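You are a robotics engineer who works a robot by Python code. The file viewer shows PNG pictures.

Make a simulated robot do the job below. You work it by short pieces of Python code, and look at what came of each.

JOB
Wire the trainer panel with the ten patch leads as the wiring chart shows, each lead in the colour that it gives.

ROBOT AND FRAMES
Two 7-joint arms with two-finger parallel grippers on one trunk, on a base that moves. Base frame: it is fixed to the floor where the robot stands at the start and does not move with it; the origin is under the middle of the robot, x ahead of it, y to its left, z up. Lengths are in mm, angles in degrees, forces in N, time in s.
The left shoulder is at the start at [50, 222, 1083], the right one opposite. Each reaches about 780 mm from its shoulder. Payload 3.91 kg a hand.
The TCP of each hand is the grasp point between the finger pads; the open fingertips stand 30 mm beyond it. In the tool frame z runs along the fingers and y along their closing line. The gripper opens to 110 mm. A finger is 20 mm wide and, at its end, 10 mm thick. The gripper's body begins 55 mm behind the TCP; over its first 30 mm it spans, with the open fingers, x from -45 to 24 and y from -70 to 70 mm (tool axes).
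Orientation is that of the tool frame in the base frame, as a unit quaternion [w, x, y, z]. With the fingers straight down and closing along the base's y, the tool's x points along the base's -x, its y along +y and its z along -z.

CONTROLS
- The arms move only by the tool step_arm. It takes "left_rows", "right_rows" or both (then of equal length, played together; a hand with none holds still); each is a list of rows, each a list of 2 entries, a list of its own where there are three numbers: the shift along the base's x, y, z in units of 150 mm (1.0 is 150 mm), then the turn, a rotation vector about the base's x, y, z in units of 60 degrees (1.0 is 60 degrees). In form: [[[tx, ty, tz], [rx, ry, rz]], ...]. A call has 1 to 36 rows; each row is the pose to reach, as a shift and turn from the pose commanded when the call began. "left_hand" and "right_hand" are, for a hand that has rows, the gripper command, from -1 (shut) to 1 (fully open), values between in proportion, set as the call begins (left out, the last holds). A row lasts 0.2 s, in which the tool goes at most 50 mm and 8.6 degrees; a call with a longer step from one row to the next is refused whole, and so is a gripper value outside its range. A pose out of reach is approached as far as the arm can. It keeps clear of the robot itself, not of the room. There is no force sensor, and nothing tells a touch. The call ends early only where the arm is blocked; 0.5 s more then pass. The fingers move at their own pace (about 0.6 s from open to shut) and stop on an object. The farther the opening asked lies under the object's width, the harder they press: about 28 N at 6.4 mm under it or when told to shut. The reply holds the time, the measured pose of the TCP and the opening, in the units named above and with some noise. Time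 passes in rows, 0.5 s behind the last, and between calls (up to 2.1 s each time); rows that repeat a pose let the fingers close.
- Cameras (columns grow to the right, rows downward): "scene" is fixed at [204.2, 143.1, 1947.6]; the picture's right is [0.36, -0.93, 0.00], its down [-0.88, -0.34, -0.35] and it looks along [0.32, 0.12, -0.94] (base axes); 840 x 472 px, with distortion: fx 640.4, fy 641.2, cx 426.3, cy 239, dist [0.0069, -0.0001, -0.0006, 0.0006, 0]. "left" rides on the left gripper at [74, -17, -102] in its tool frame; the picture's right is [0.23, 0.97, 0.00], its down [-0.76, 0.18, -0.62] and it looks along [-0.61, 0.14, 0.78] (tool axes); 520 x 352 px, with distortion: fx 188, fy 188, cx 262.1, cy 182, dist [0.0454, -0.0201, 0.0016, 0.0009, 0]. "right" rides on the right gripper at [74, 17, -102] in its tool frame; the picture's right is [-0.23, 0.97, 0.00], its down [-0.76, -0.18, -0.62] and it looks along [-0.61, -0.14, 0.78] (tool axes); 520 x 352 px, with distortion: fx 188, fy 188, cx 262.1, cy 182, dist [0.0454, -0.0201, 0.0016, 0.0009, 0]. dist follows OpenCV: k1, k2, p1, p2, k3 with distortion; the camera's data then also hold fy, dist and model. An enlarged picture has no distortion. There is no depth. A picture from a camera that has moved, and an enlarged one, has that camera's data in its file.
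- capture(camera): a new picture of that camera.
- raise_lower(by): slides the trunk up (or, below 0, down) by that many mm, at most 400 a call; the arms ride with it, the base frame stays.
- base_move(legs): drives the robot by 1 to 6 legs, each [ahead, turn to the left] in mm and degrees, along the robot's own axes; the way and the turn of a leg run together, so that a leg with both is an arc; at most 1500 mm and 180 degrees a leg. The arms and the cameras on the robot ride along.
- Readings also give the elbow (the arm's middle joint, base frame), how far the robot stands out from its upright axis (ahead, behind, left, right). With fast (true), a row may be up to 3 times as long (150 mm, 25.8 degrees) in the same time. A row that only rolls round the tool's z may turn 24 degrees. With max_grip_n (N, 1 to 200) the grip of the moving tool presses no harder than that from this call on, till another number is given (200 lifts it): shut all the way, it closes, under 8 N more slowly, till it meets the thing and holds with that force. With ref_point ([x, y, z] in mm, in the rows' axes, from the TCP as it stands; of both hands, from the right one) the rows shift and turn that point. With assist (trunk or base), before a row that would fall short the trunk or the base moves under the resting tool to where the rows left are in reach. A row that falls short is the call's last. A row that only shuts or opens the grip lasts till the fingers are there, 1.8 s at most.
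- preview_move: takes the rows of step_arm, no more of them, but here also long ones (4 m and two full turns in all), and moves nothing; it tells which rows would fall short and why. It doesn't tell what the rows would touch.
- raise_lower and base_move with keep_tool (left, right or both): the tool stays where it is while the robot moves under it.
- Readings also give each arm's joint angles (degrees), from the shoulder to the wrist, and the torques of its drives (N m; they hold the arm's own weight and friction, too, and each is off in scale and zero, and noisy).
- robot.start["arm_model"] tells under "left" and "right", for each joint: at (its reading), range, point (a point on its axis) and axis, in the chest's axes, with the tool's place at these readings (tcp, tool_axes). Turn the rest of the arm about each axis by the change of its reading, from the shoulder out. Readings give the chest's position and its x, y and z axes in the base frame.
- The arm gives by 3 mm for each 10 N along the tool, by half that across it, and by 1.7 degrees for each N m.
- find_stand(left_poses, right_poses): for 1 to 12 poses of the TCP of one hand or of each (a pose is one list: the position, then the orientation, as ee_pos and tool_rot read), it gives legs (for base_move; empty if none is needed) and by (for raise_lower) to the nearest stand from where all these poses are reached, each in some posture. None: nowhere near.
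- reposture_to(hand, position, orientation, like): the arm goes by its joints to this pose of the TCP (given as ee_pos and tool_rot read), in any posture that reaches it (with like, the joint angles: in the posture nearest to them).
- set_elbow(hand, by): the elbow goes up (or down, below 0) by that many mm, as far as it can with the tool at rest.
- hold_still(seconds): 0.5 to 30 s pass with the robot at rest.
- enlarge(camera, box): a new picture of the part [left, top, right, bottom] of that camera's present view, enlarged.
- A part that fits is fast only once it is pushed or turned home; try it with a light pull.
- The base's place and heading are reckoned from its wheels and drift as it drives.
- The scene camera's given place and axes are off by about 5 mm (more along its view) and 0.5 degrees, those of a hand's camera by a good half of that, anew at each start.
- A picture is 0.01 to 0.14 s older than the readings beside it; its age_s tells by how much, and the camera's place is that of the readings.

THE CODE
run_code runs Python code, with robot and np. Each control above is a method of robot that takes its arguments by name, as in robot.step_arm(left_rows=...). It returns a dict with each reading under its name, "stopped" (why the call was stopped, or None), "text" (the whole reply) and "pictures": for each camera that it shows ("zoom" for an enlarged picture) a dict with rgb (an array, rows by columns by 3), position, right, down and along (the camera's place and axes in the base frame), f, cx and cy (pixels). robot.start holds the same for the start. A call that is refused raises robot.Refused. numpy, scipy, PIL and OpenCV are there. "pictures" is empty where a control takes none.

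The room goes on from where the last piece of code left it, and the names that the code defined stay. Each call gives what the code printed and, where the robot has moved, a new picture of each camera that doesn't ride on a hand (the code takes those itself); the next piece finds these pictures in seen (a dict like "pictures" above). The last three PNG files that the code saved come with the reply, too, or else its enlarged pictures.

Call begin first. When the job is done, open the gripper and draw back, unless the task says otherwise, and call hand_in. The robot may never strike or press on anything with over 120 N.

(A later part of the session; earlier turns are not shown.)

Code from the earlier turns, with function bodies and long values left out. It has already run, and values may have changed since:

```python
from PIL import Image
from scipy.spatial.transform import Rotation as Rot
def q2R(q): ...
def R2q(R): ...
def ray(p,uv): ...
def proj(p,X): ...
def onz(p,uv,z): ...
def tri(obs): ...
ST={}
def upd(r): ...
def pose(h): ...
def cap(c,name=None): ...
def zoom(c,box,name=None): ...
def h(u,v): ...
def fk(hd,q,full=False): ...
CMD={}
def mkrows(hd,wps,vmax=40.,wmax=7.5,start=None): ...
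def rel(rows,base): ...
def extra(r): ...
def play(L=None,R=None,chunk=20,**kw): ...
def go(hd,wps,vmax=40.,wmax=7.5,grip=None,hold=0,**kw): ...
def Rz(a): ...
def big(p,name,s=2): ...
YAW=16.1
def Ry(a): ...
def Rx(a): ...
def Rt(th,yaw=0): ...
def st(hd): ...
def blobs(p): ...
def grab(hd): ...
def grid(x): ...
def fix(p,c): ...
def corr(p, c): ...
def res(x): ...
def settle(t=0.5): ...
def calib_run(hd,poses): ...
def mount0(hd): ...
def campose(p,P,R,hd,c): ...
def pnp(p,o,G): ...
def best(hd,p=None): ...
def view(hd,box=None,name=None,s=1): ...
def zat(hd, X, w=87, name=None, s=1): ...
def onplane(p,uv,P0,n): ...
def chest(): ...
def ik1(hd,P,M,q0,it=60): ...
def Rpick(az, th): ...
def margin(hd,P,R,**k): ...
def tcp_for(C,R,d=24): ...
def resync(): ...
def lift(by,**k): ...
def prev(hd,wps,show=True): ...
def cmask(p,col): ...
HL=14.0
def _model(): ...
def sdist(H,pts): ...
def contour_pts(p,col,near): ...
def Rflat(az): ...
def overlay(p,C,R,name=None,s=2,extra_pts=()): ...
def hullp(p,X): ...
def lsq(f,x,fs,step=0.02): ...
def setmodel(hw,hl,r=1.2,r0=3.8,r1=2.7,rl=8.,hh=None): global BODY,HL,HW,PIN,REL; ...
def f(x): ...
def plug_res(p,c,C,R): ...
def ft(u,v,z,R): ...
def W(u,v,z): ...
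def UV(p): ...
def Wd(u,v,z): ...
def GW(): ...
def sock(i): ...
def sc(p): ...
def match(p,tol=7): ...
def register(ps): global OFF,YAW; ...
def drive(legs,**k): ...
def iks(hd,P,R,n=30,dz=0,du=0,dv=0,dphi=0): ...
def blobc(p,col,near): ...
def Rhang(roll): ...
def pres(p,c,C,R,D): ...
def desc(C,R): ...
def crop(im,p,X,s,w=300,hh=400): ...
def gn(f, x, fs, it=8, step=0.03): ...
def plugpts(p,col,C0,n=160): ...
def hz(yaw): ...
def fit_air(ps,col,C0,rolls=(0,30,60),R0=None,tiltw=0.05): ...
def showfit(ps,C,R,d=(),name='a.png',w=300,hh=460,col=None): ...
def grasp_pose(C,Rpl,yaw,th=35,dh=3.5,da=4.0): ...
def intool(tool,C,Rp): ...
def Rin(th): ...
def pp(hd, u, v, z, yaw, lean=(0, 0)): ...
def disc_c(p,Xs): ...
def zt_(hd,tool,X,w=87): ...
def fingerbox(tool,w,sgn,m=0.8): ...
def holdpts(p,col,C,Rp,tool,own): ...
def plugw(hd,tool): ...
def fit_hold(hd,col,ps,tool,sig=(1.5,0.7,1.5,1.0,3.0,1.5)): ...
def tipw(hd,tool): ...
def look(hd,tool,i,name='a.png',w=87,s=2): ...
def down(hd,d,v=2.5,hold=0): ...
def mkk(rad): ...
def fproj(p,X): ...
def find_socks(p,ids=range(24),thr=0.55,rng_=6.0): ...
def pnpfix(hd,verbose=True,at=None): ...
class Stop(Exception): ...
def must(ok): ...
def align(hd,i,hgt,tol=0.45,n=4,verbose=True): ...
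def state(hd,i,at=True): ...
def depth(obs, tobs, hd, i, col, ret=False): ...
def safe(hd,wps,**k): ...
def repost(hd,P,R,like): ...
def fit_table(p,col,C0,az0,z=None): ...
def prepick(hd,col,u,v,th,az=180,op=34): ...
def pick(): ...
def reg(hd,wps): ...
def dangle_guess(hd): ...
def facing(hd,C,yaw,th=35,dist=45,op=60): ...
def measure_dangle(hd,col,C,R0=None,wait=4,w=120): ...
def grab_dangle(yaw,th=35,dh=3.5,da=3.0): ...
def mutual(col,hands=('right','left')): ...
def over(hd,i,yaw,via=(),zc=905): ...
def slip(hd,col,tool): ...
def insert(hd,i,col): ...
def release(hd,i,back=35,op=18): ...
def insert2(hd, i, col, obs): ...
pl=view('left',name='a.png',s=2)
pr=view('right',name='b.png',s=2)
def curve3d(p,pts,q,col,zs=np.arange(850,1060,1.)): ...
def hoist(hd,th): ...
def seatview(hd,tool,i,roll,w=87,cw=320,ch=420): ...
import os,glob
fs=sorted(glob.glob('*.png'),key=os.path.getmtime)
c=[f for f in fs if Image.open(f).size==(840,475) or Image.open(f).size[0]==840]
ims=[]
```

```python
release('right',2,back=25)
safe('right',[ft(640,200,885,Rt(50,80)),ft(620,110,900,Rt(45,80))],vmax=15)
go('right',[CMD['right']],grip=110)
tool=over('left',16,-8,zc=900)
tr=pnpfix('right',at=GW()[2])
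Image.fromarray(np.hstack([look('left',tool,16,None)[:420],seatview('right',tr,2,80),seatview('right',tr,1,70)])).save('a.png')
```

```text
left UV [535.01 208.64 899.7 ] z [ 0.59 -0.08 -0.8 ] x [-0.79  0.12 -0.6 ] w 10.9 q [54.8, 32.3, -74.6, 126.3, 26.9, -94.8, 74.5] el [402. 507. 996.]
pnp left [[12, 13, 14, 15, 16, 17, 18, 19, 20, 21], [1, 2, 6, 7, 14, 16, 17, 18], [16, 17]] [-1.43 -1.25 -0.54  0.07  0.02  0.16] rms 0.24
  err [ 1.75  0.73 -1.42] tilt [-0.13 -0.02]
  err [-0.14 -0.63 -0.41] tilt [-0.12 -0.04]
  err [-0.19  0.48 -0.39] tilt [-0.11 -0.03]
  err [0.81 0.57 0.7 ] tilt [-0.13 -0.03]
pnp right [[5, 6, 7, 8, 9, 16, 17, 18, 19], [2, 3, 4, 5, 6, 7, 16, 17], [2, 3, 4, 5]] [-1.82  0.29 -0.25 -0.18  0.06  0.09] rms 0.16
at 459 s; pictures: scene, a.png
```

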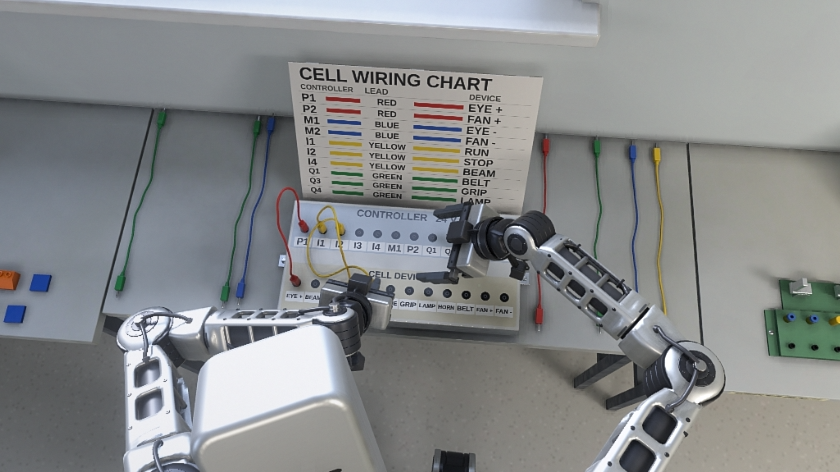

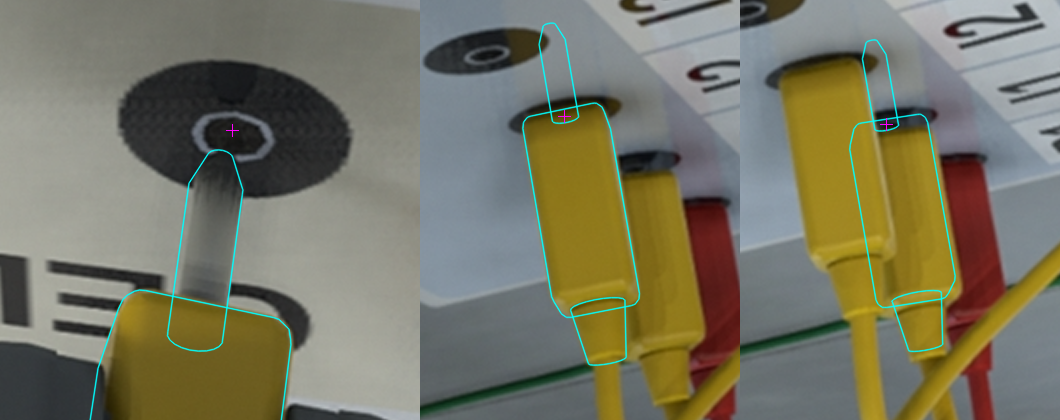

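```python
def align(hd,i,hgt,tol=0.5,n=6,verbose=True):
    log=[]
    for k in range(n):
        tool=pnpfix(hd,verbose and k==0,at=GW()[i]); T,a=tipw(hd,tool); e=GW()[i]+[0,0,hgt]-T
        rv=np.cross(a,[0,0,-1.]); log.append(Rz(-YAW).apply(e).round(2).tolist())
        if np.linalg.norm(e)>12: raise Stop('too far')
        if (np.linalg.norm(e[:2])<tol and abs(e[2])<1.5) or k==n-1: break
        e=e*[1,1,abs(e[2])>1]*(1 if k==0 else 0.7)
        P,R=CMD[hd]; dR=Rot.from_rotvec(rv if np.degrees(np.linalg.norm(rv))>0.7 else rv*0)
        must(go(hd,[(P+e+(dR.apply(P-T)-(P-T)),dR*R)],vmax=5)); settle(0.5)
    print('  err',log,'tilt',np.degrees(rv[:2]))
    return tool
tool=align('left',16,3.5)
d=insert('left',16,'yellow')
```

```text
pnp left [[12, 13, 14, 15, 16, 17, 18, 19, 20, 21], [1, 6, 7, 14, 15, 16, 17, 18], [16, 17]] [-1.66 -1.11  0.11  0.14 -0.02  0.15] rms 0.22
  err [[0.81, 0.57, 0.7], [-0.14, -0.62, 0.69], [-0.1, -0.56, 0.69], [0.29, 0.09, 0.61]] tilt [-0.12 -0.03]
tip-sock [-0.29 -0.08  2.88] tool-cmd [-2.35 -0.54 -0.89]
tip-sock [-0.22  0.   -2.91] tool-cmd [-2.35 -0.51  0.18]
   cmd depth 4.0 slip -0.10
tip-sock [-0.17 -0.   -8.22] tool-cmd [-2.48 -0.44  1.82]
   cmd depth 11 slip 0.13
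tip-sock [ -0.06   0.01 -13.43] tool-cmd [-2.46 -0.41  2.59]
   cmd depth 17 slip 1.23
tip-sock [ -0.04   0.01 -13.45] tool-cmd [-2.58 -0.35  4.52]
   cmd depth 19 slip 1.24
tip-sock [ -0.21   0.02 -13.43] tool-cmd [-2.14 -0.62 -1.78]
   cmd depth 12.5 slip 1.57
tip-sock [ -0.09  -0.01 -13.43] tool-cmd [-2.45 -0.44  3.1 ]
   cmd depth 17.5 slip 1.26
depths 13.43 13.45 pull 13.43 reseat 13.43
at 470 s; pictures: scene, a.png
```

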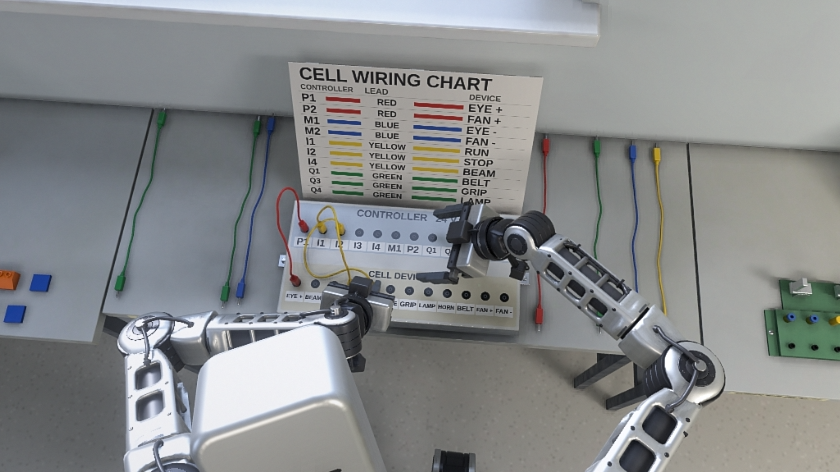

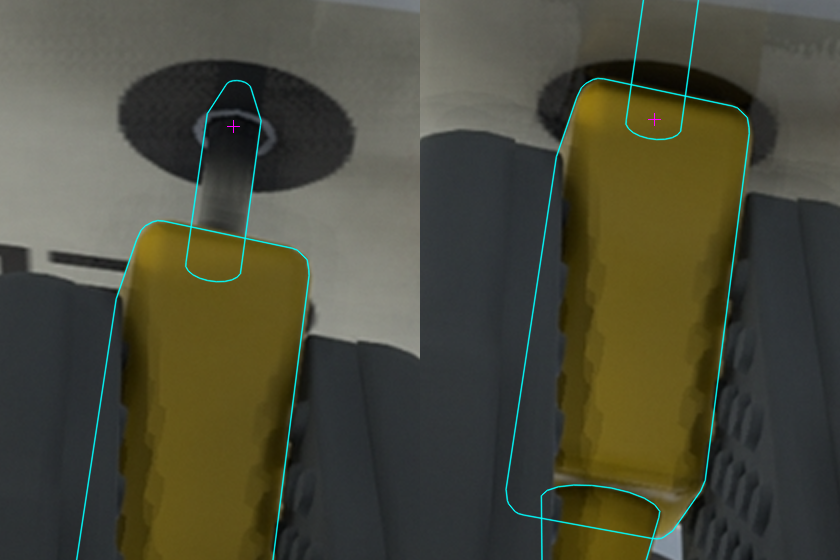

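```python
release('left',16,back=25,op=17)
safe('left',[ft(500,213,890,Rt(30,-12)),ft(480,250,960,Rt(25,-15))],vmax=15); go('left',[CMD['left']],grip=110,hold=2); settle(); st('left')
pl=view('left',name='a.png',s=2)
safe('right',[ft(600,110,990,Rt(45,88))],grip=110); settle()
pr=view('right',name='b.png',s=2)
pS=sc(zoom('scene',[260,170,420,310],'c.png'))
```

```text
left UV [467.43 254.14 986.4 ] z [ 0.41 -0.11 -0.91] x [-0.88  0.23 -0.42] w 109.6 q [72.7, 42.6, -68.2, 140.8, 64.2, -101.2, 76.4] el [ 405.  552. 1082.]
at 479 s; pictures: scene, a.png, b.png, c.png
```

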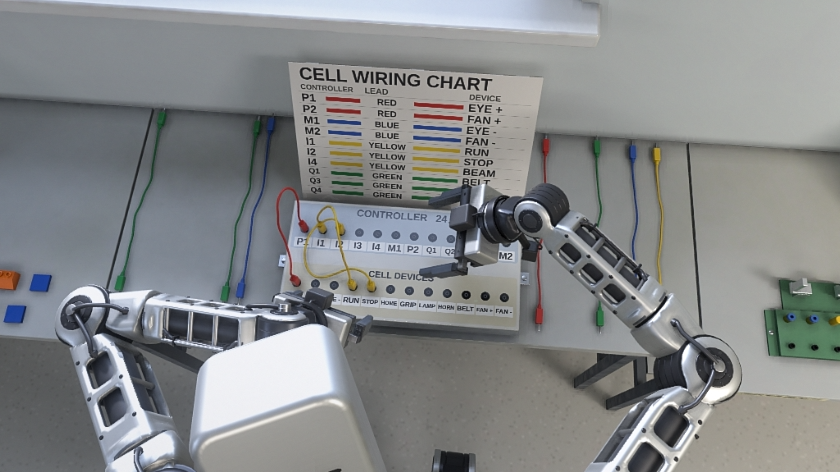

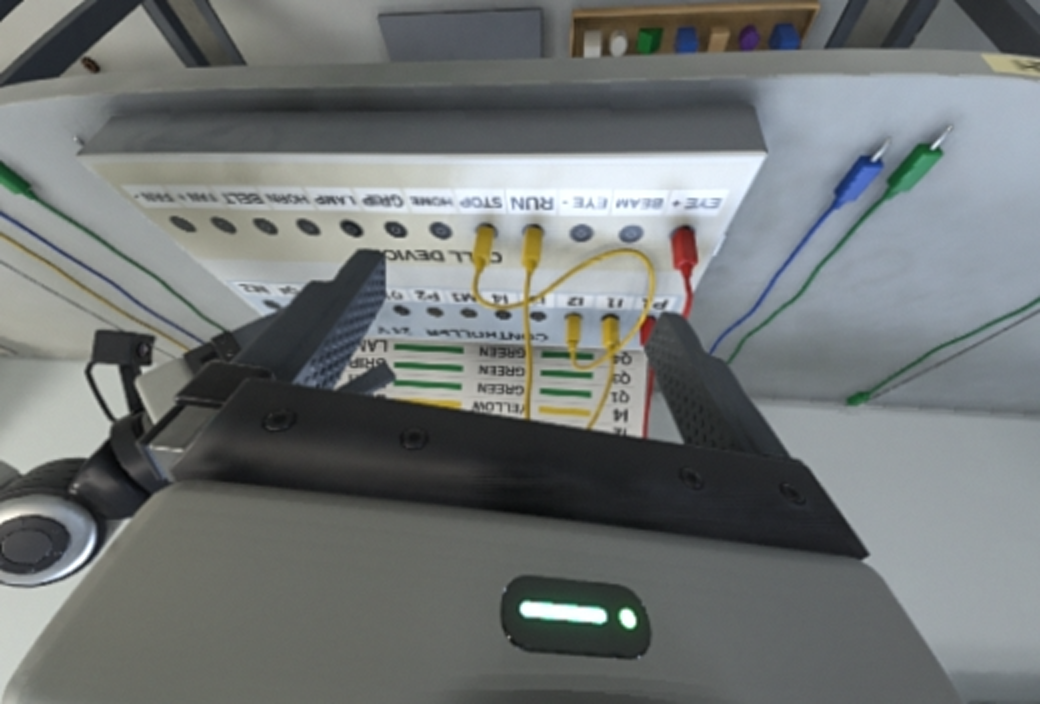

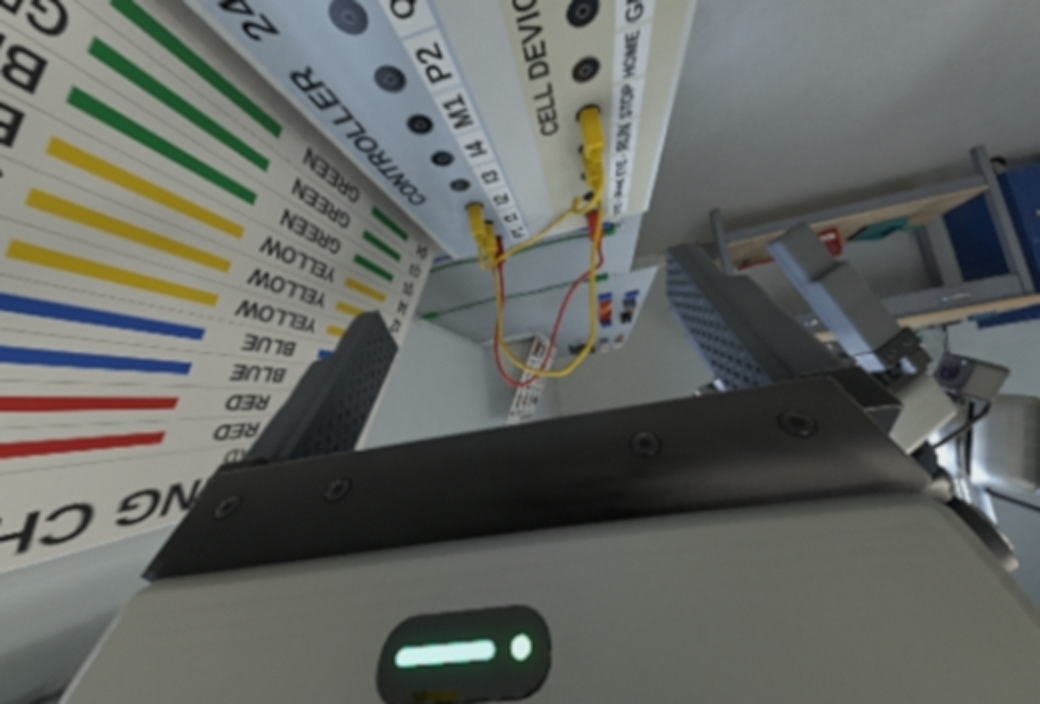

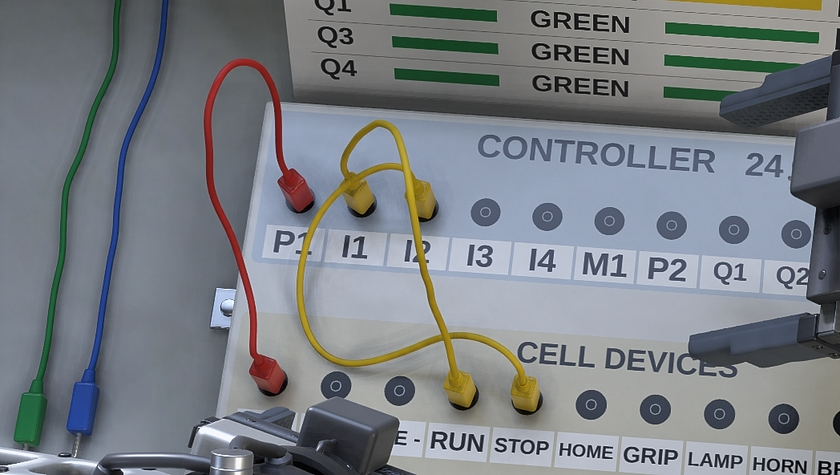

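```python
pts=[(405,168),(385,167),(365,174),(335,195),(312,230),(300,280),(310,335),(345,362),(400,354),(460,336),(505,347)]
a=curve3d(pS,pts,pl,'yellow',np.arange(846,940,1.)); b=curve3d(pS,pts,pr,'yellow',np.arange(846,940,1.))
for x,y in zip(a,b): print(x,'|',y)
safe('right',[ft(640,190,915,Rt(35,100))],grip=110); settle()
tr=pnpfix('right',at=GW()[2]); p=zt_('right',tr,GW()[1]+[0,0,30],110); overlay(p,GW()[1]+[0,0,HL+0.4],Rhang(70),'a.png');
```

```text
[[658.0, 282.0, 885.0], [657.0, 281.0, 888.0], [655.0, 280.0, 894.0]] | [[658.0, 282.0, 885.0], [657.0, 281.0, 889.0], [646.0, 276.0, 916.0], [645.0, 275.0, 919.0], [640.0, 273.0, 932.0]]
[[654.0, 290.0, 895.0], [653.0, 290.0, 898.0]] | [[663.0, 295.0, 873.0], [661.0, 294.0, 877.0], [660.0, 293.0, 881.0], [652.0, 289.0, 901.0], [649.0, 288.0, 909.0], [647.0, 287.0, 913.0], [641.0, 284.0, 929.0]]
[[654.0, 303.0, 882.0], [652.0, 302.0, 887.0], [651.0, 301.0, 890.0]] | [[648.0, 299.0, 899.0], [645.0, 298.0, 906.0]]
[[644.0, 319.0, 873.0], [643.0, 318.0, 877.0], [640.0, 316.0, 886.0], [635.0, 314.0, 898.0], [631.0, 311.0, 909.0], [627.0, 309.0, 919.0], [624.0, 307.0, 929.0]] | [[645.0, 319.0, 872.0], [644.0, 319.0, 875.0]]
[[630.0, 332.0, 856.0], [629.0, 332.0, 859.0], [627.0, 330.0, 865.0]] | [[627.0, 331.0, 863.0], [626.0, 330.0, 866.0]]
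[[594.0, 330.0, 876.0], [590.0, 327.0, 890.0]] | []
[[574.0, 327.0, 847.0], [553.0, 311.0, 915.0], [552.0, 310.0, 919.0], [551.0, 309.0, 923.0]] | [[560.0, 316.0, 893.0], [559.0, 315.0, 897.0]]
[[559.0, 305.0, 850.0], [559.0, 305.0, 852.0], [538.0, 290.0, 925.0], [537.0, 289.0, 929.0]] | [[558.0, 304.0, 853.0], [558.0, 304.0, 855.0], [552.0, 300.0, 875.0], [551.0, 299.0, 878.0]]
[[562.0, 274.0, 863.0], [562.0, 274.0, 865.0], [558.0, 272.0, 877.0]] | [[563.0, 275.0, 861.0], [562.0, 274.0, 863.0], [561.0, 273.0, 869.0], [560.0, 273.0, 872.0], [554.0, 269.0, 890.0], [554.0, 269.0, 893.0]]
[[571.0, 242.0, 876.0], [569.0, 241.0, 882.0], [567.0, 240.0, 888.0]] | [[569.0, 241.0, 881.0], [569.0, 241.0, 883.0], [560.0, 237.0, 912.0], [559.0, 236.0, 915.0]]
[[559.0, 215.0, 902.0]] | [[561.0, 215.0, 897.0], [560.0, 215.0, 900.0], [556.0, 214.0, 911.0], [552.0, 212.0, 924.0]]
pnp right [[2, 3, 4, 5, 6, 13, 14, 15, 16, 17], [2, 3, 4, 12, 13, 14, 15], [2, 3]] [-1.51  1.09  0.37 -0.43  0.08  0.04] rms 0.23
at 480 s; pictures: scene, a.png
```

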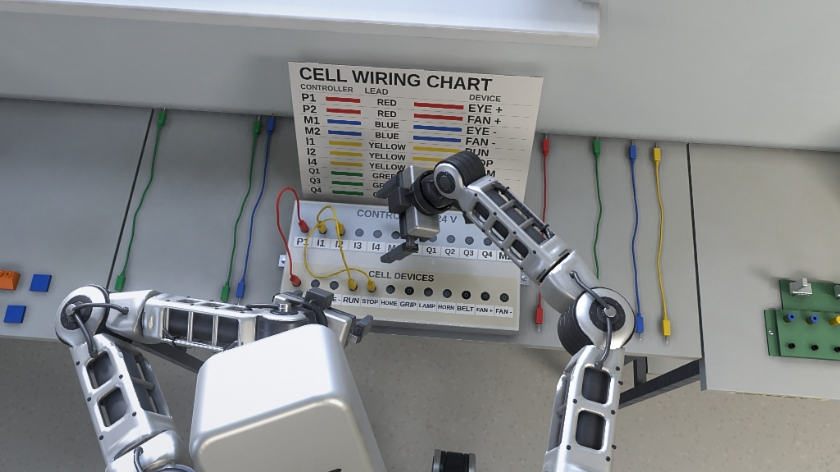

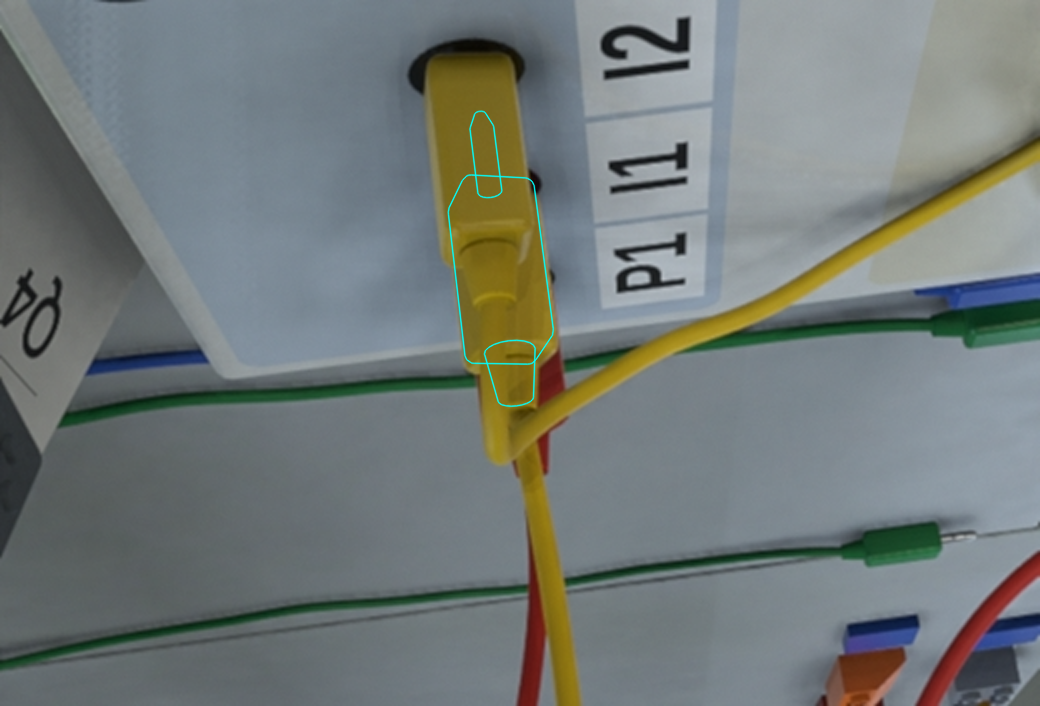

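```python
R=Rt(45,88); F=GW()[1]+[0,0,HL+2.3+6]+3*hz(88)
def tp(F,R): return (F-R.apply([0,0,30]),R)
safe('right',[tp(F-95*hz(88)+[0,0,10],R)],grip=34); settle()
tr=pnpfix('right',at=GW()[2]); off=tr[0]-CMD['right'][0]; print(Rz(-YAW).apply(off))
safe('right',[tp(F-off-70*hz(88),R),tp(F-off,R)],vmax=8); settle()
tr=pnpfix('right',at=GW()[2]); print(UV(tr[0]+tr[1].apply([0,0,30])),UV(F))
p=zt_('right',tr,GW()[1]+[0,0,20],130); overlay(p,GW()[1]+[0,0,HL+0.4],Rhang(70),'a.png')
pS=sc(zoom('scene',[260,170,420,310],'c.png'))
```

```text
pnp right [[2, 3, 4, 5, 6, 15, 16, 17], [2, 3, 4, 5, 12, 13], [2, 3]] [-1.58  0.85 -0.08 -0.14  0.08  0.16] rms 0.22
[-1.42  1.28 -0.4 ]
pnp right [[2, 3, 12, 14], [2, 3], [2]] [-2.03  0.48 -0.43 -0.17  0.1   0.19] rms 0.25
[651.49 313.11 867.36] [651.47 313.24 867.4 ]
at 485 s; pictures: scene, a.png, c.png
```

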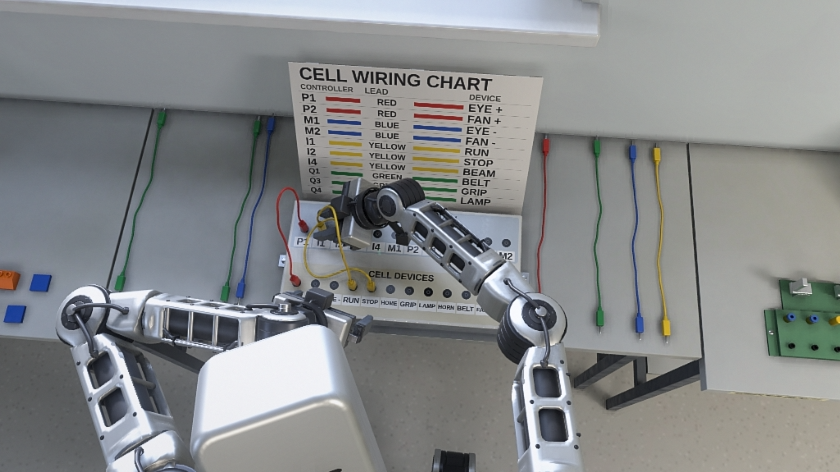

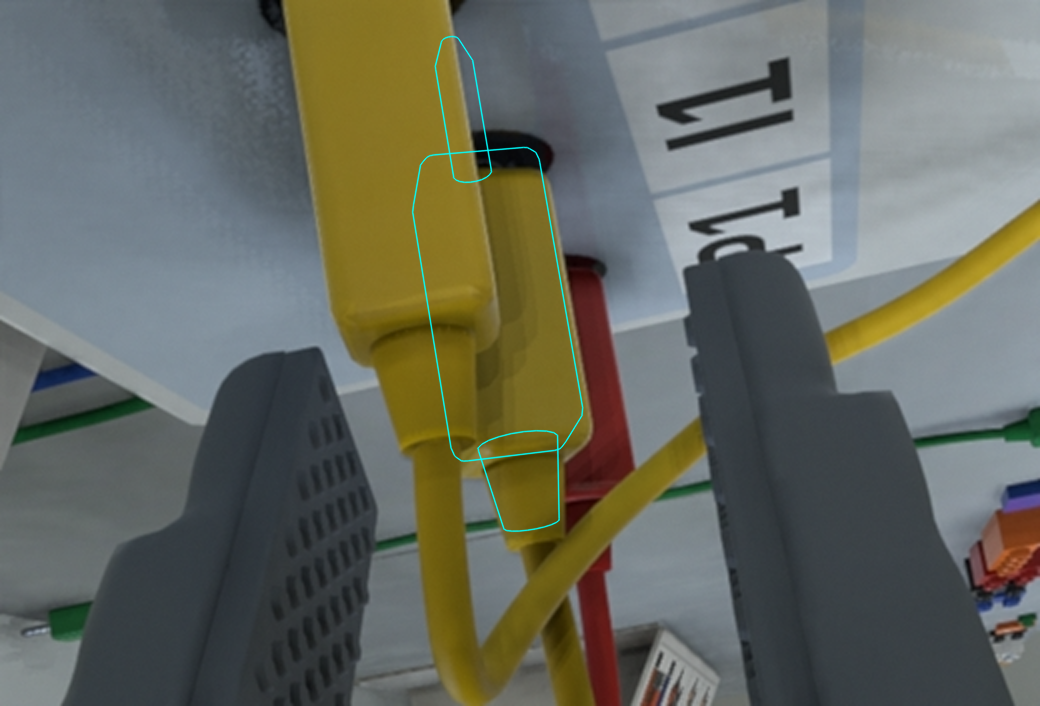

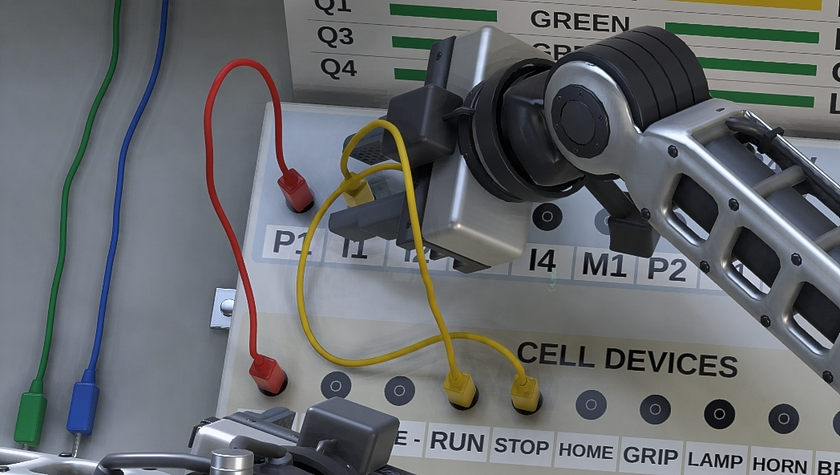

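```python
go('right',[CMD['right']],grip=0,hold=4); print(ST['right_gripper_width'])
def zz(hd,i): t=pnpfix(hd,False,at=GW()[i]); return t,UV(t[0]+t[1].apply([0,0,30]))
t,f0=zz('right',2); ims=[seatview('right',t,1,80,110,400,500)]
for d in(4,2,2):
    must(down('right',d)); settle(); t,f=zz('right',2); print(f-f0)
ims.append(seatview('right',t,1,80,110,400,500))
must(down('right',-5)); go('right',[CMD['right']],grip=30,hold=3); settle(); t,f=zz('right',2)
ims.append(seatview('right',t,1,80,110,400,500)); Image.fromarray(np.hstack(ims)).save('a.png')
```

```text
14.7
[-0.03 -0.03 -0.05]
[ 0.02 -0.03 -1.68]
[ 0.5   0.72 -2.04]
at 492 s; pictures: scene, a.png
```

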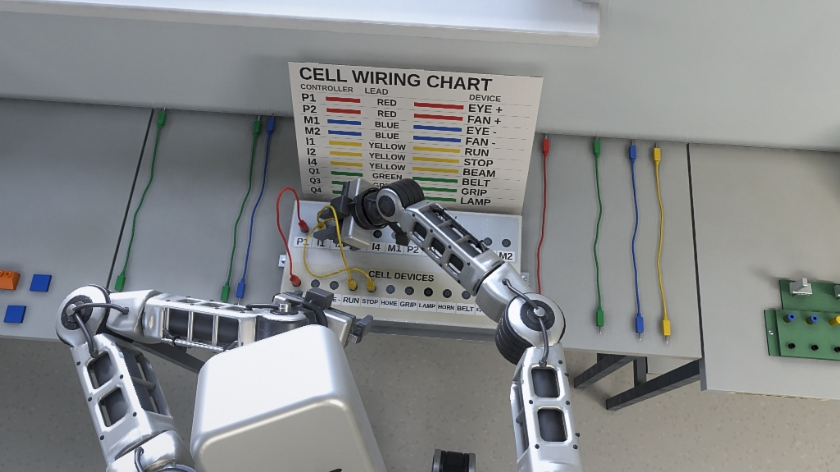

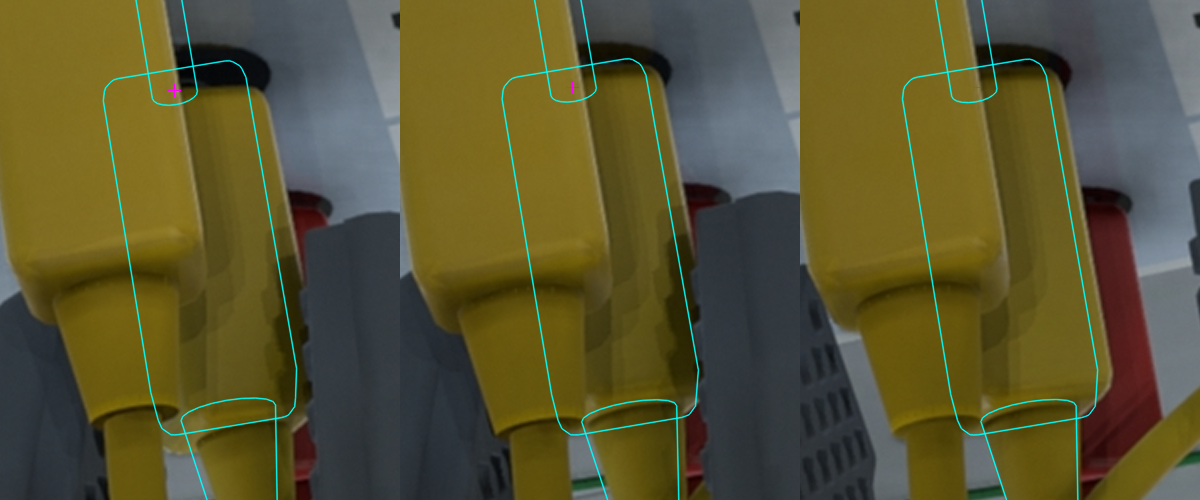

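```python
P,R=CMD['right']; safe('right',[(P+[0,0,3]-80*hz(88),R)],vmax=8)
safe('right',[ft(620,110,930,Rt(35,80)),ft(560,-50,1000,Rt(25,40)),ft(500,-250,980,Rt(10,0))])
safe('left',[ft(440,330,1060,Rt(25,-25)),ft(430,450,1070,Rt(25,-25))])
drive([[85,0]])
r=prev('right',[ft(550,-328,960,Rt(0)),ft(530,-328,868,Rpick(180,50)),ft(530,-328,808,Rpick(180,50))])
```

```text
left hand would fall short: row 2, 3, 4, 5, 6, 7, 8 (row 2: joint 4 at its end (1 is at the shoulder); short by 23.0 mm and 2.0 degrees; another posture of the arm reaches the last pose; with assist the robot looks for a place from which the rows are in reach)
Traceback (most recent call last):
  File "code81", line 4, in <module>
    safe('left',[ft(440,330,1060,Rt(25,-25)),ft(430,450,1070,Rt(25,-25))])
    ~~~~^^^^^^^^^^^^^^^^^^^^^^^^^^^^^^^^^^^^^^^^^^^^^^^^^^^^^^^^^^^^^^^^^^
  File "code52", line 4, in safe
    if 'every row is in reach' not in r['text']: print(r['text']); raise Stop('preview')
                                                                   ^^^^^^^^^^^^^^^^^^^^^
Stop: preview
at 498 s; pictures: scene
```

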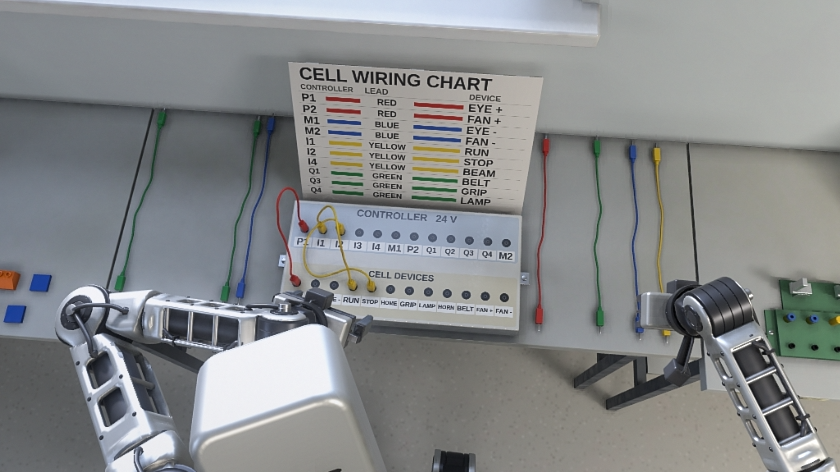

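```python
safe('left',[ft(490,240,1090,Rt(30,-30))])
drive([[80,0]])
r=prev('right',[ft(550,-328,960,Rt(0)),ft(530,-328,868,Rpick(180,50)),ft(530,-328,808,Rpick(180,50))])
```

```text
base [ 200.14  148.14 1144.8 ] -1.7330200773190683
every row is in reach
at 502 s; pictures: scene
```

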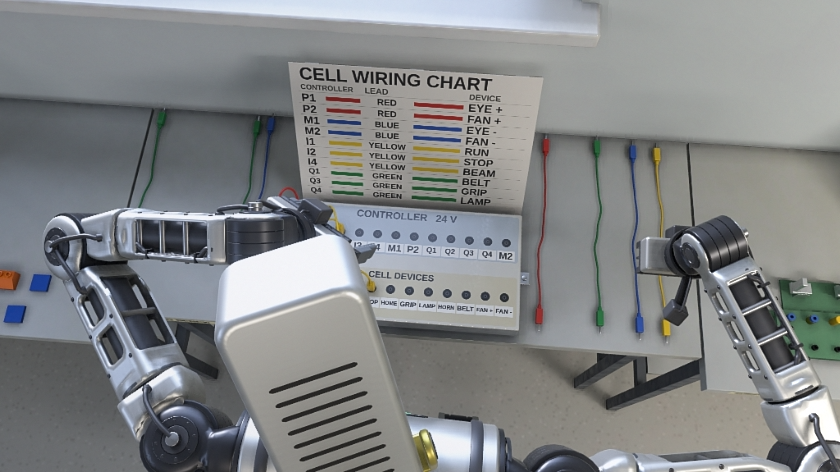

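```python
prepick('right','yellow',530,-327,50,op=30)
```

```text
[ 533.11 -327.67  807.09] 180.76947823633884 0.8715083798882681
right UV [ 548.02 -326.54  855.8 ] z [-0.64 -0.   -0.77] x [-0.77 -0.    0.64] w 29.6 q [76.7, 59.1, -99.1, 64.9, 95.3, -108.5, 4.1] el [ 402. -327. 1105.]
at 506 s; pictures: scene, a.png
```

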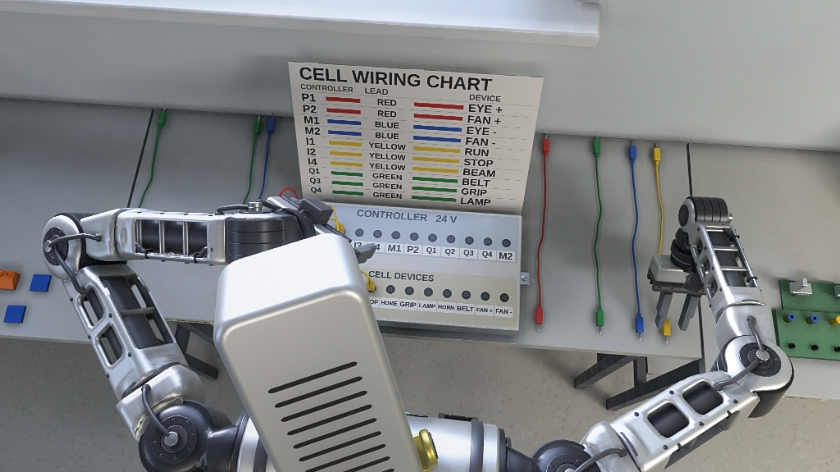

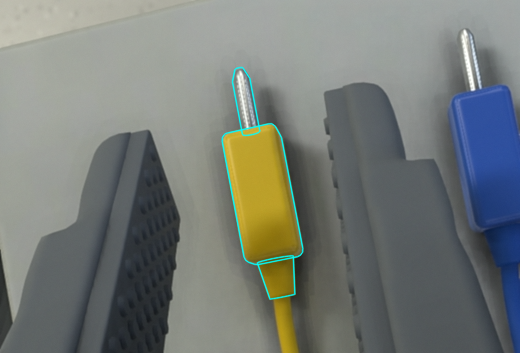

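```python
pick(); hoist('right',50)
drive([[-80,0]])
safe('right',[ft(570,-60,1220,Rt(50,25)),ft(565,30,1210,Rt(50,40))],vmax=14,wmax=3); st('right')
safe('left',[ft(500,160,1070,Rt(28,-40))],grip=60)
reg('left',[ft(520,130,980,Rt(25,-40)),ft(540,110,960,Rt(15,-40))])
Ce=dangle_guess('right'); facing('left',Ce,-50); st('left')
measure_dangle('left','yellow',Ce)
```

```text
before closing [ 0.25 -0.29 31.09] -0.6409647906607461 0.7341040462427746
width 10.7
base [ 121.16  150.51 1146.7 ] -1.6330200773190686
right UV [ 546.53   16.77 1228.9 ] z [ 0.59  0.49 -0.64] x [-0.49 -0.41 -0.77] w 10.7 q [106.1, 52.9, -63.8, 116.1, 94.5, -74.9, 28.2] el [ 340. -303. 1202.]
register [16, 14] [ 0.64  1.05 -0.03] 0.28 OFF [-0.38  0.84  0.  ] YAW 16.2
left UV [555.79 101.18 963.8 ] z [ 0.37 -0.44 -0.82] x [-0.53  0.63 -0.57] w 59.6 q [74.3, 24.4, -77.1, 112.0, 57.9, -73.0, 37.7] el [ 449.  466. 1068.]
swing mm 0.025183399107495716
C [594.13  51.35 939.54] axis [-0.01 -0.06 -1.  ] roll 48.1 (0.3, 0.95) [ 0.08 -0.81 -1.14]
at 541 s; pictures: scene, a.png
```

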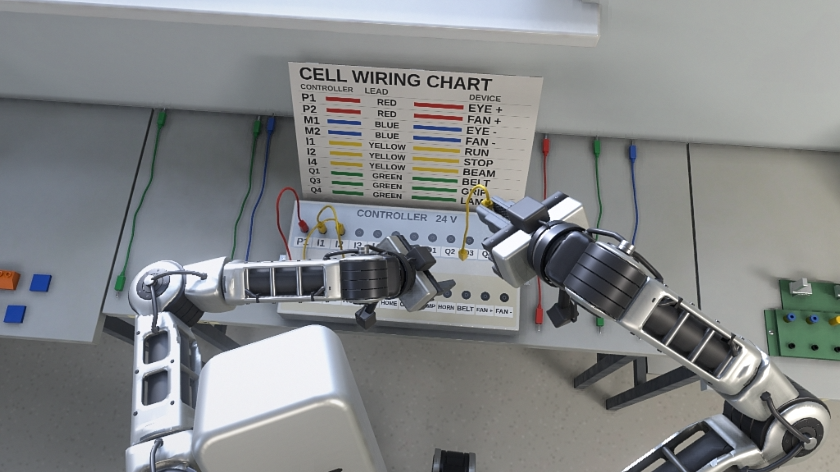

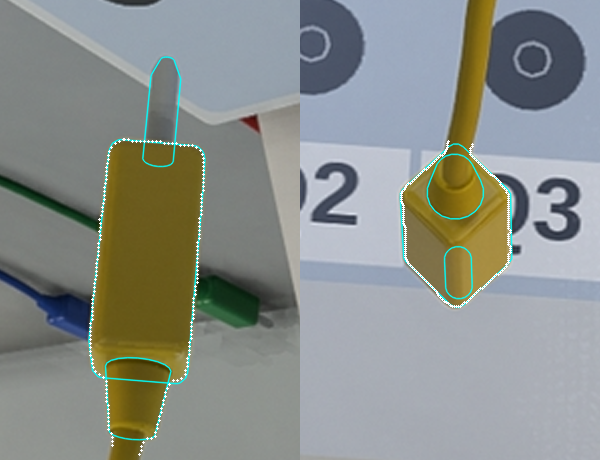

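```python
grab_dangle(-42)
safe('right',[pp('right',575,10,1100,42)],vmax=20)
safe('left',[pp('left',590,105,905,-35)],vmax=15)
safe('right',[pp('right',615,12,905,55)],vmax=20)
mutual('yellow')
```

```text
C [594.01  51.06 939.23] axis [ 0.   -0.07 -1.  ] roll 46.5 (0.34, 0.88) [ 0.18 -0.66 -0.79]
width 10.7
pnp left [[3, 4, 5, 6, 7, 9, 10, 17, 18, 19, 20, 21, 22, 23], [5, 6, 7, 9, 10, 11, 20, 21], [7, 9]] [-0.11 -0.33 -0.16 -0.08 -0.02 -0.12] rms 0.22
pnp right [[8, 9, 10, 11, 19, 20, 21], [2, 3, 4, 5, 6, 7, 8, 9, 10, 11], [7, 8, 9]] [ 0.14  0.64  0.79 -0.1   0.27 -0.07] rms 0.18
hold right n [133, 193] dx [-0.43  0.29  0.97  0.42  1.39  0.21] inl 0.9
    [-0.18  0.79 32.06]
hold left n [53, 130] dx [ 0.26 -0.15 -1.09 -0.09  1.84 -0.26] inl 0.87
    [ 1.4   0.45 25.24]
at 552 s; pictures: scene, a.png
```

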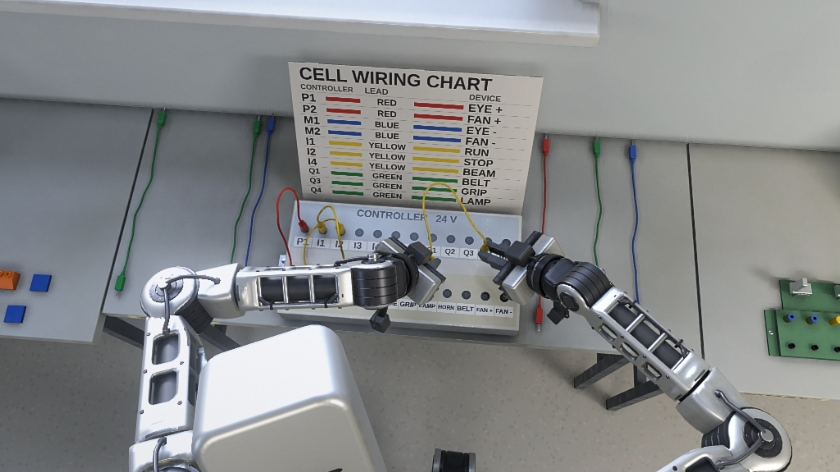

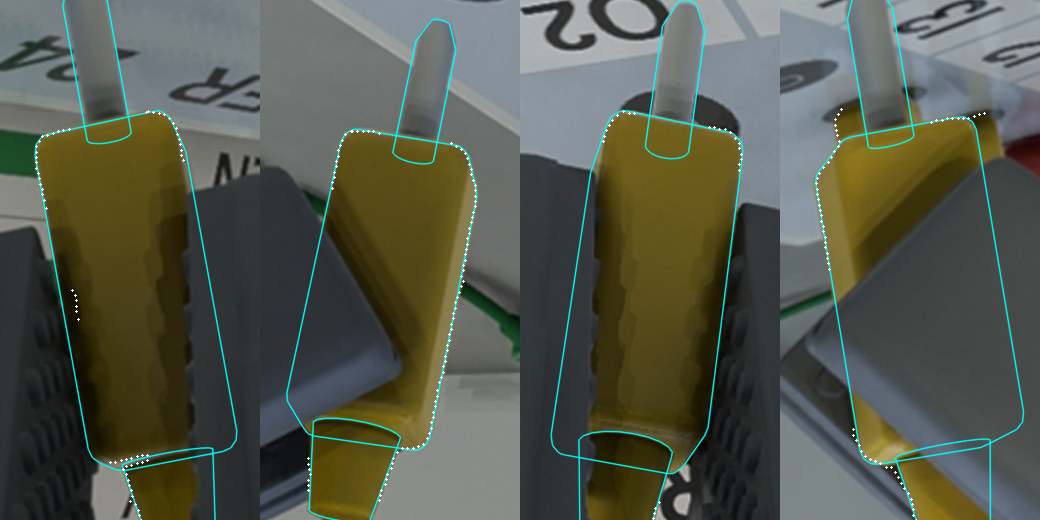

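```python
safe('left',[pp('left',500,110,925,-35),pp('left',490,180,930,-35)],vmax=15)
tool=over('right',4,80,via=[pp('right',650,120,895,80)],zc=890)
i0=look('right',tool,4,None)
d=insert('right',4,'yellow')
Image.fromarray(np.hstack([i0,np.array(Image.open('a.png'))])).save('a.png')
```

```text
right UV [649.53 184.01 899.  ] z [ 0.13  0.77 -0.62] x [-0.1  -0.61 -0.78] w 10.7 q [67.9, 20.9, -78.5, 74.3, 103.0, -45.3, -45.1] el [ 428. -170. 1038.]
pnp right [[3, 4, 5, 6, 16, 17], [2, 3, 4, 5, 6], [2, 3, 4, 5]] [ 0.03  1.55  0.6  -0.12 -0.06 -0.13] rms 0.2
  err [[-0.86, -1.42, -3.53], [-0.02, -0.29, -0.69]] tilt [0.03 0.11]
tip-sock [0.03 0.3  4.18] tool-cmd [0.75 1.78 1.74]
tip-sock [ 0.09  0.29 -3.49] tool-cmd [0.79 1.69 2.2 ]
   cmd depth 4.0 slip 0.07
tip-sock [ 0.06  0.14 -8.44] tool-cmd [0.96 1.58 4.29]
   cmd depth 11 slip -0.01
tip-sock [  0.01   0.2  -13.73] tool-cmd [0.99 1.53 4.94]
   cmd depth 17 slip 0.77
tip-sock [  0.     0.13 -13.72] tool-cmd [0.89 1.4  6.92]
   cmd depth 19 slip 1.17
tip-sock [ -0.01   0.03 -13.69] tool-cmd [1.   1.72 0.67]
   cmd depth 12.5 slip 1.02
tip-sock [ -0.     0.11 -13.71] tool-cmd [0.92 1.5  5.49]
   cmd depth 17.5 slip 0.99
depths 13.73 13.72 pull 13.69 reseat 13.71
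at 568 s; pictures: scene, a.png
```

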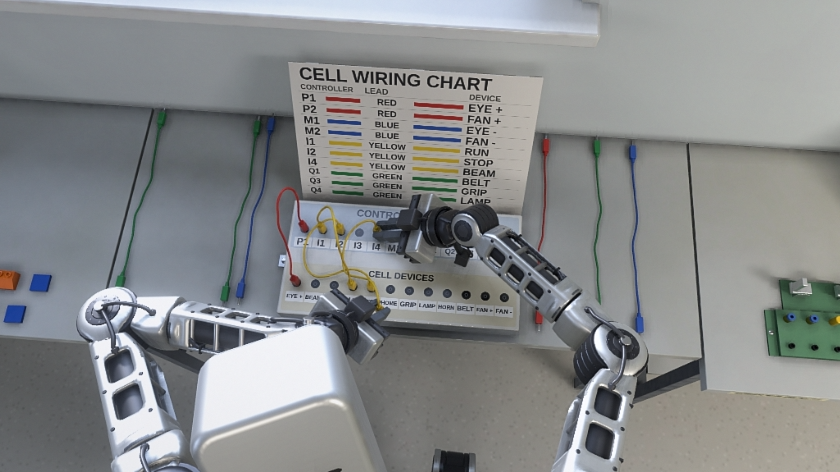

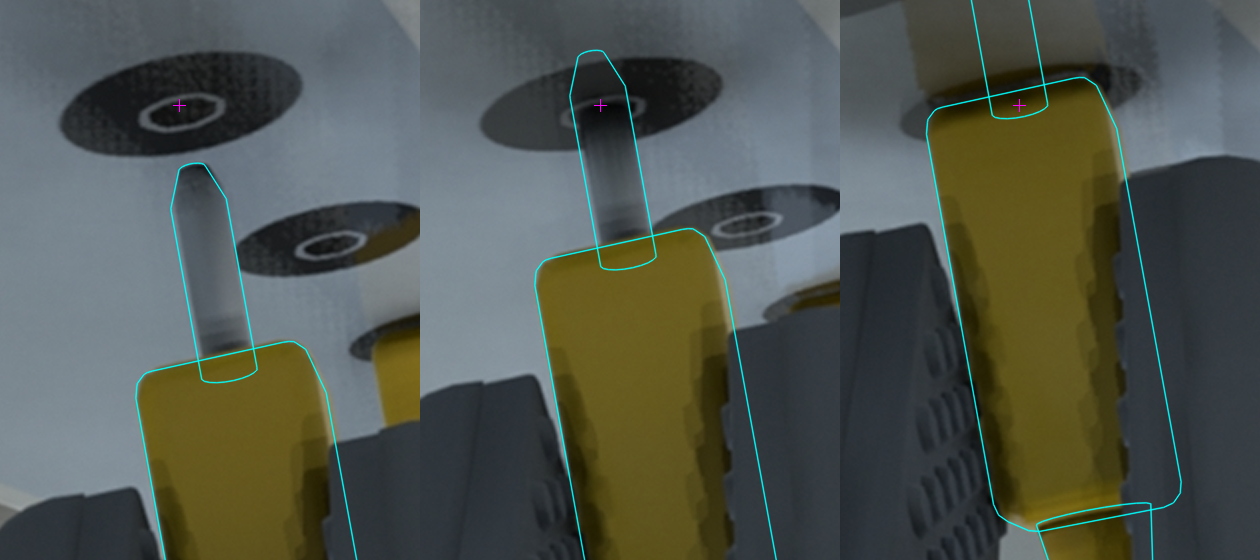

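```python
release('right',4,back=25)
safe('right',[ft(640,140,885,Rt(50,80)),ft(610,60,960,Rt(50,88))],vmax=15)
go('right',[CMD['right']],grip=110)
safe('left',[pp('left',520,200,1010,-25)],vmax=15); settle(1); st('left')
pr=view('right',box=[130,20,400,203],name='a.png',s=2)
pS=sc(zoom('scene',[260,170,420,310],'c.png'))
```

```text
left UV [ 506.68  204.91 1031.1 ] z [ 0.54 -0.26 -0.8 ] x [-0.72  0.34 -0.6 ] w 10.7 q [78.4, 38.0, -68.5, 135.6, 59.0, -93.2, 66.3] el [ 423.  532. 1099.]
at 577 s; pictures: scene, a.png, c.png
```

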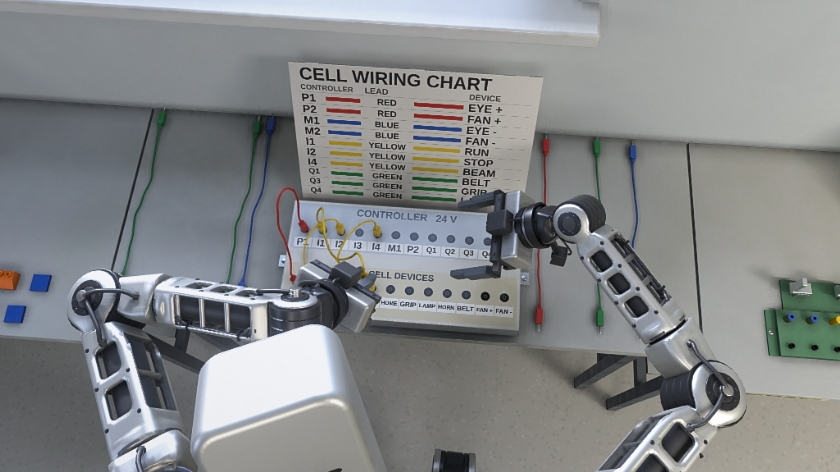

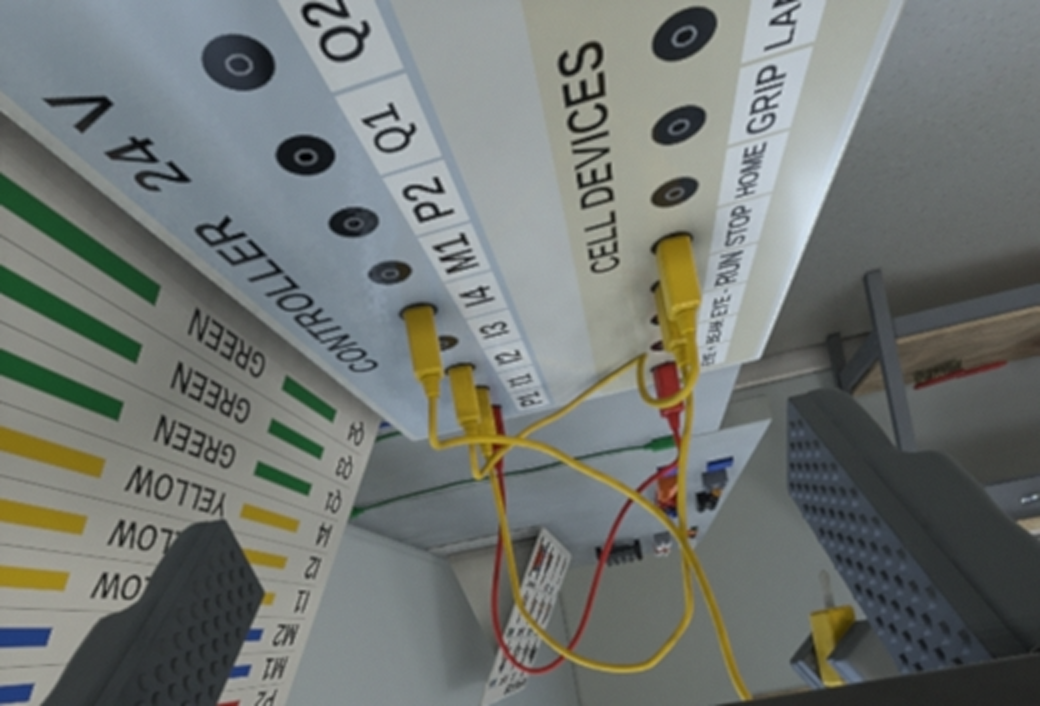

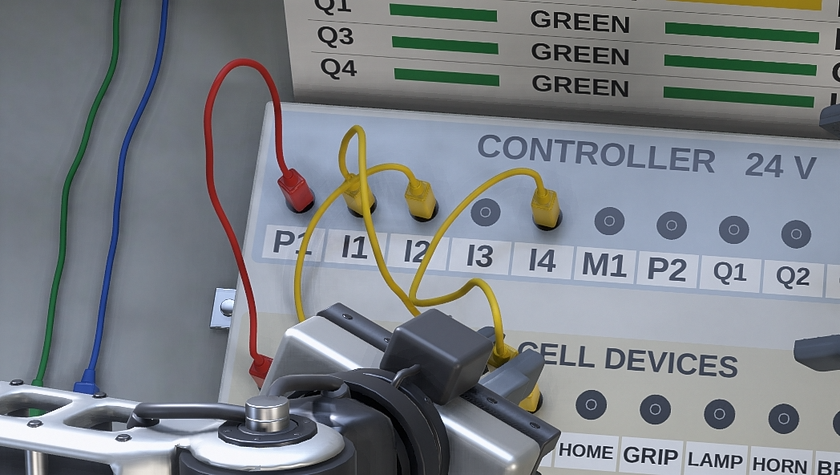

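```python
safe('left',[pp('left',512,255,985,-15),pp('left',520,309,950,-8),pp('left',540,309,915,-5)],vmax=8); settle(1); st('left')
pr=view('right',box=[130,20,400,203],name='a.png',s=2)
pl=view('left',name='b.png',s=2)
```

```text
left UV [525.35 309.97 935.1 ] z [ 0.59 -0.06 -0.8 ] x [-0.8   0.08 -0.6 ] w 10.7 q [64.3, 56.4, -76.0, 137.9, 39.5, -85.3, 75.1] el [ 347.  602. 1069.]
at 583 s; pictures: scene, a.png, b.png
```

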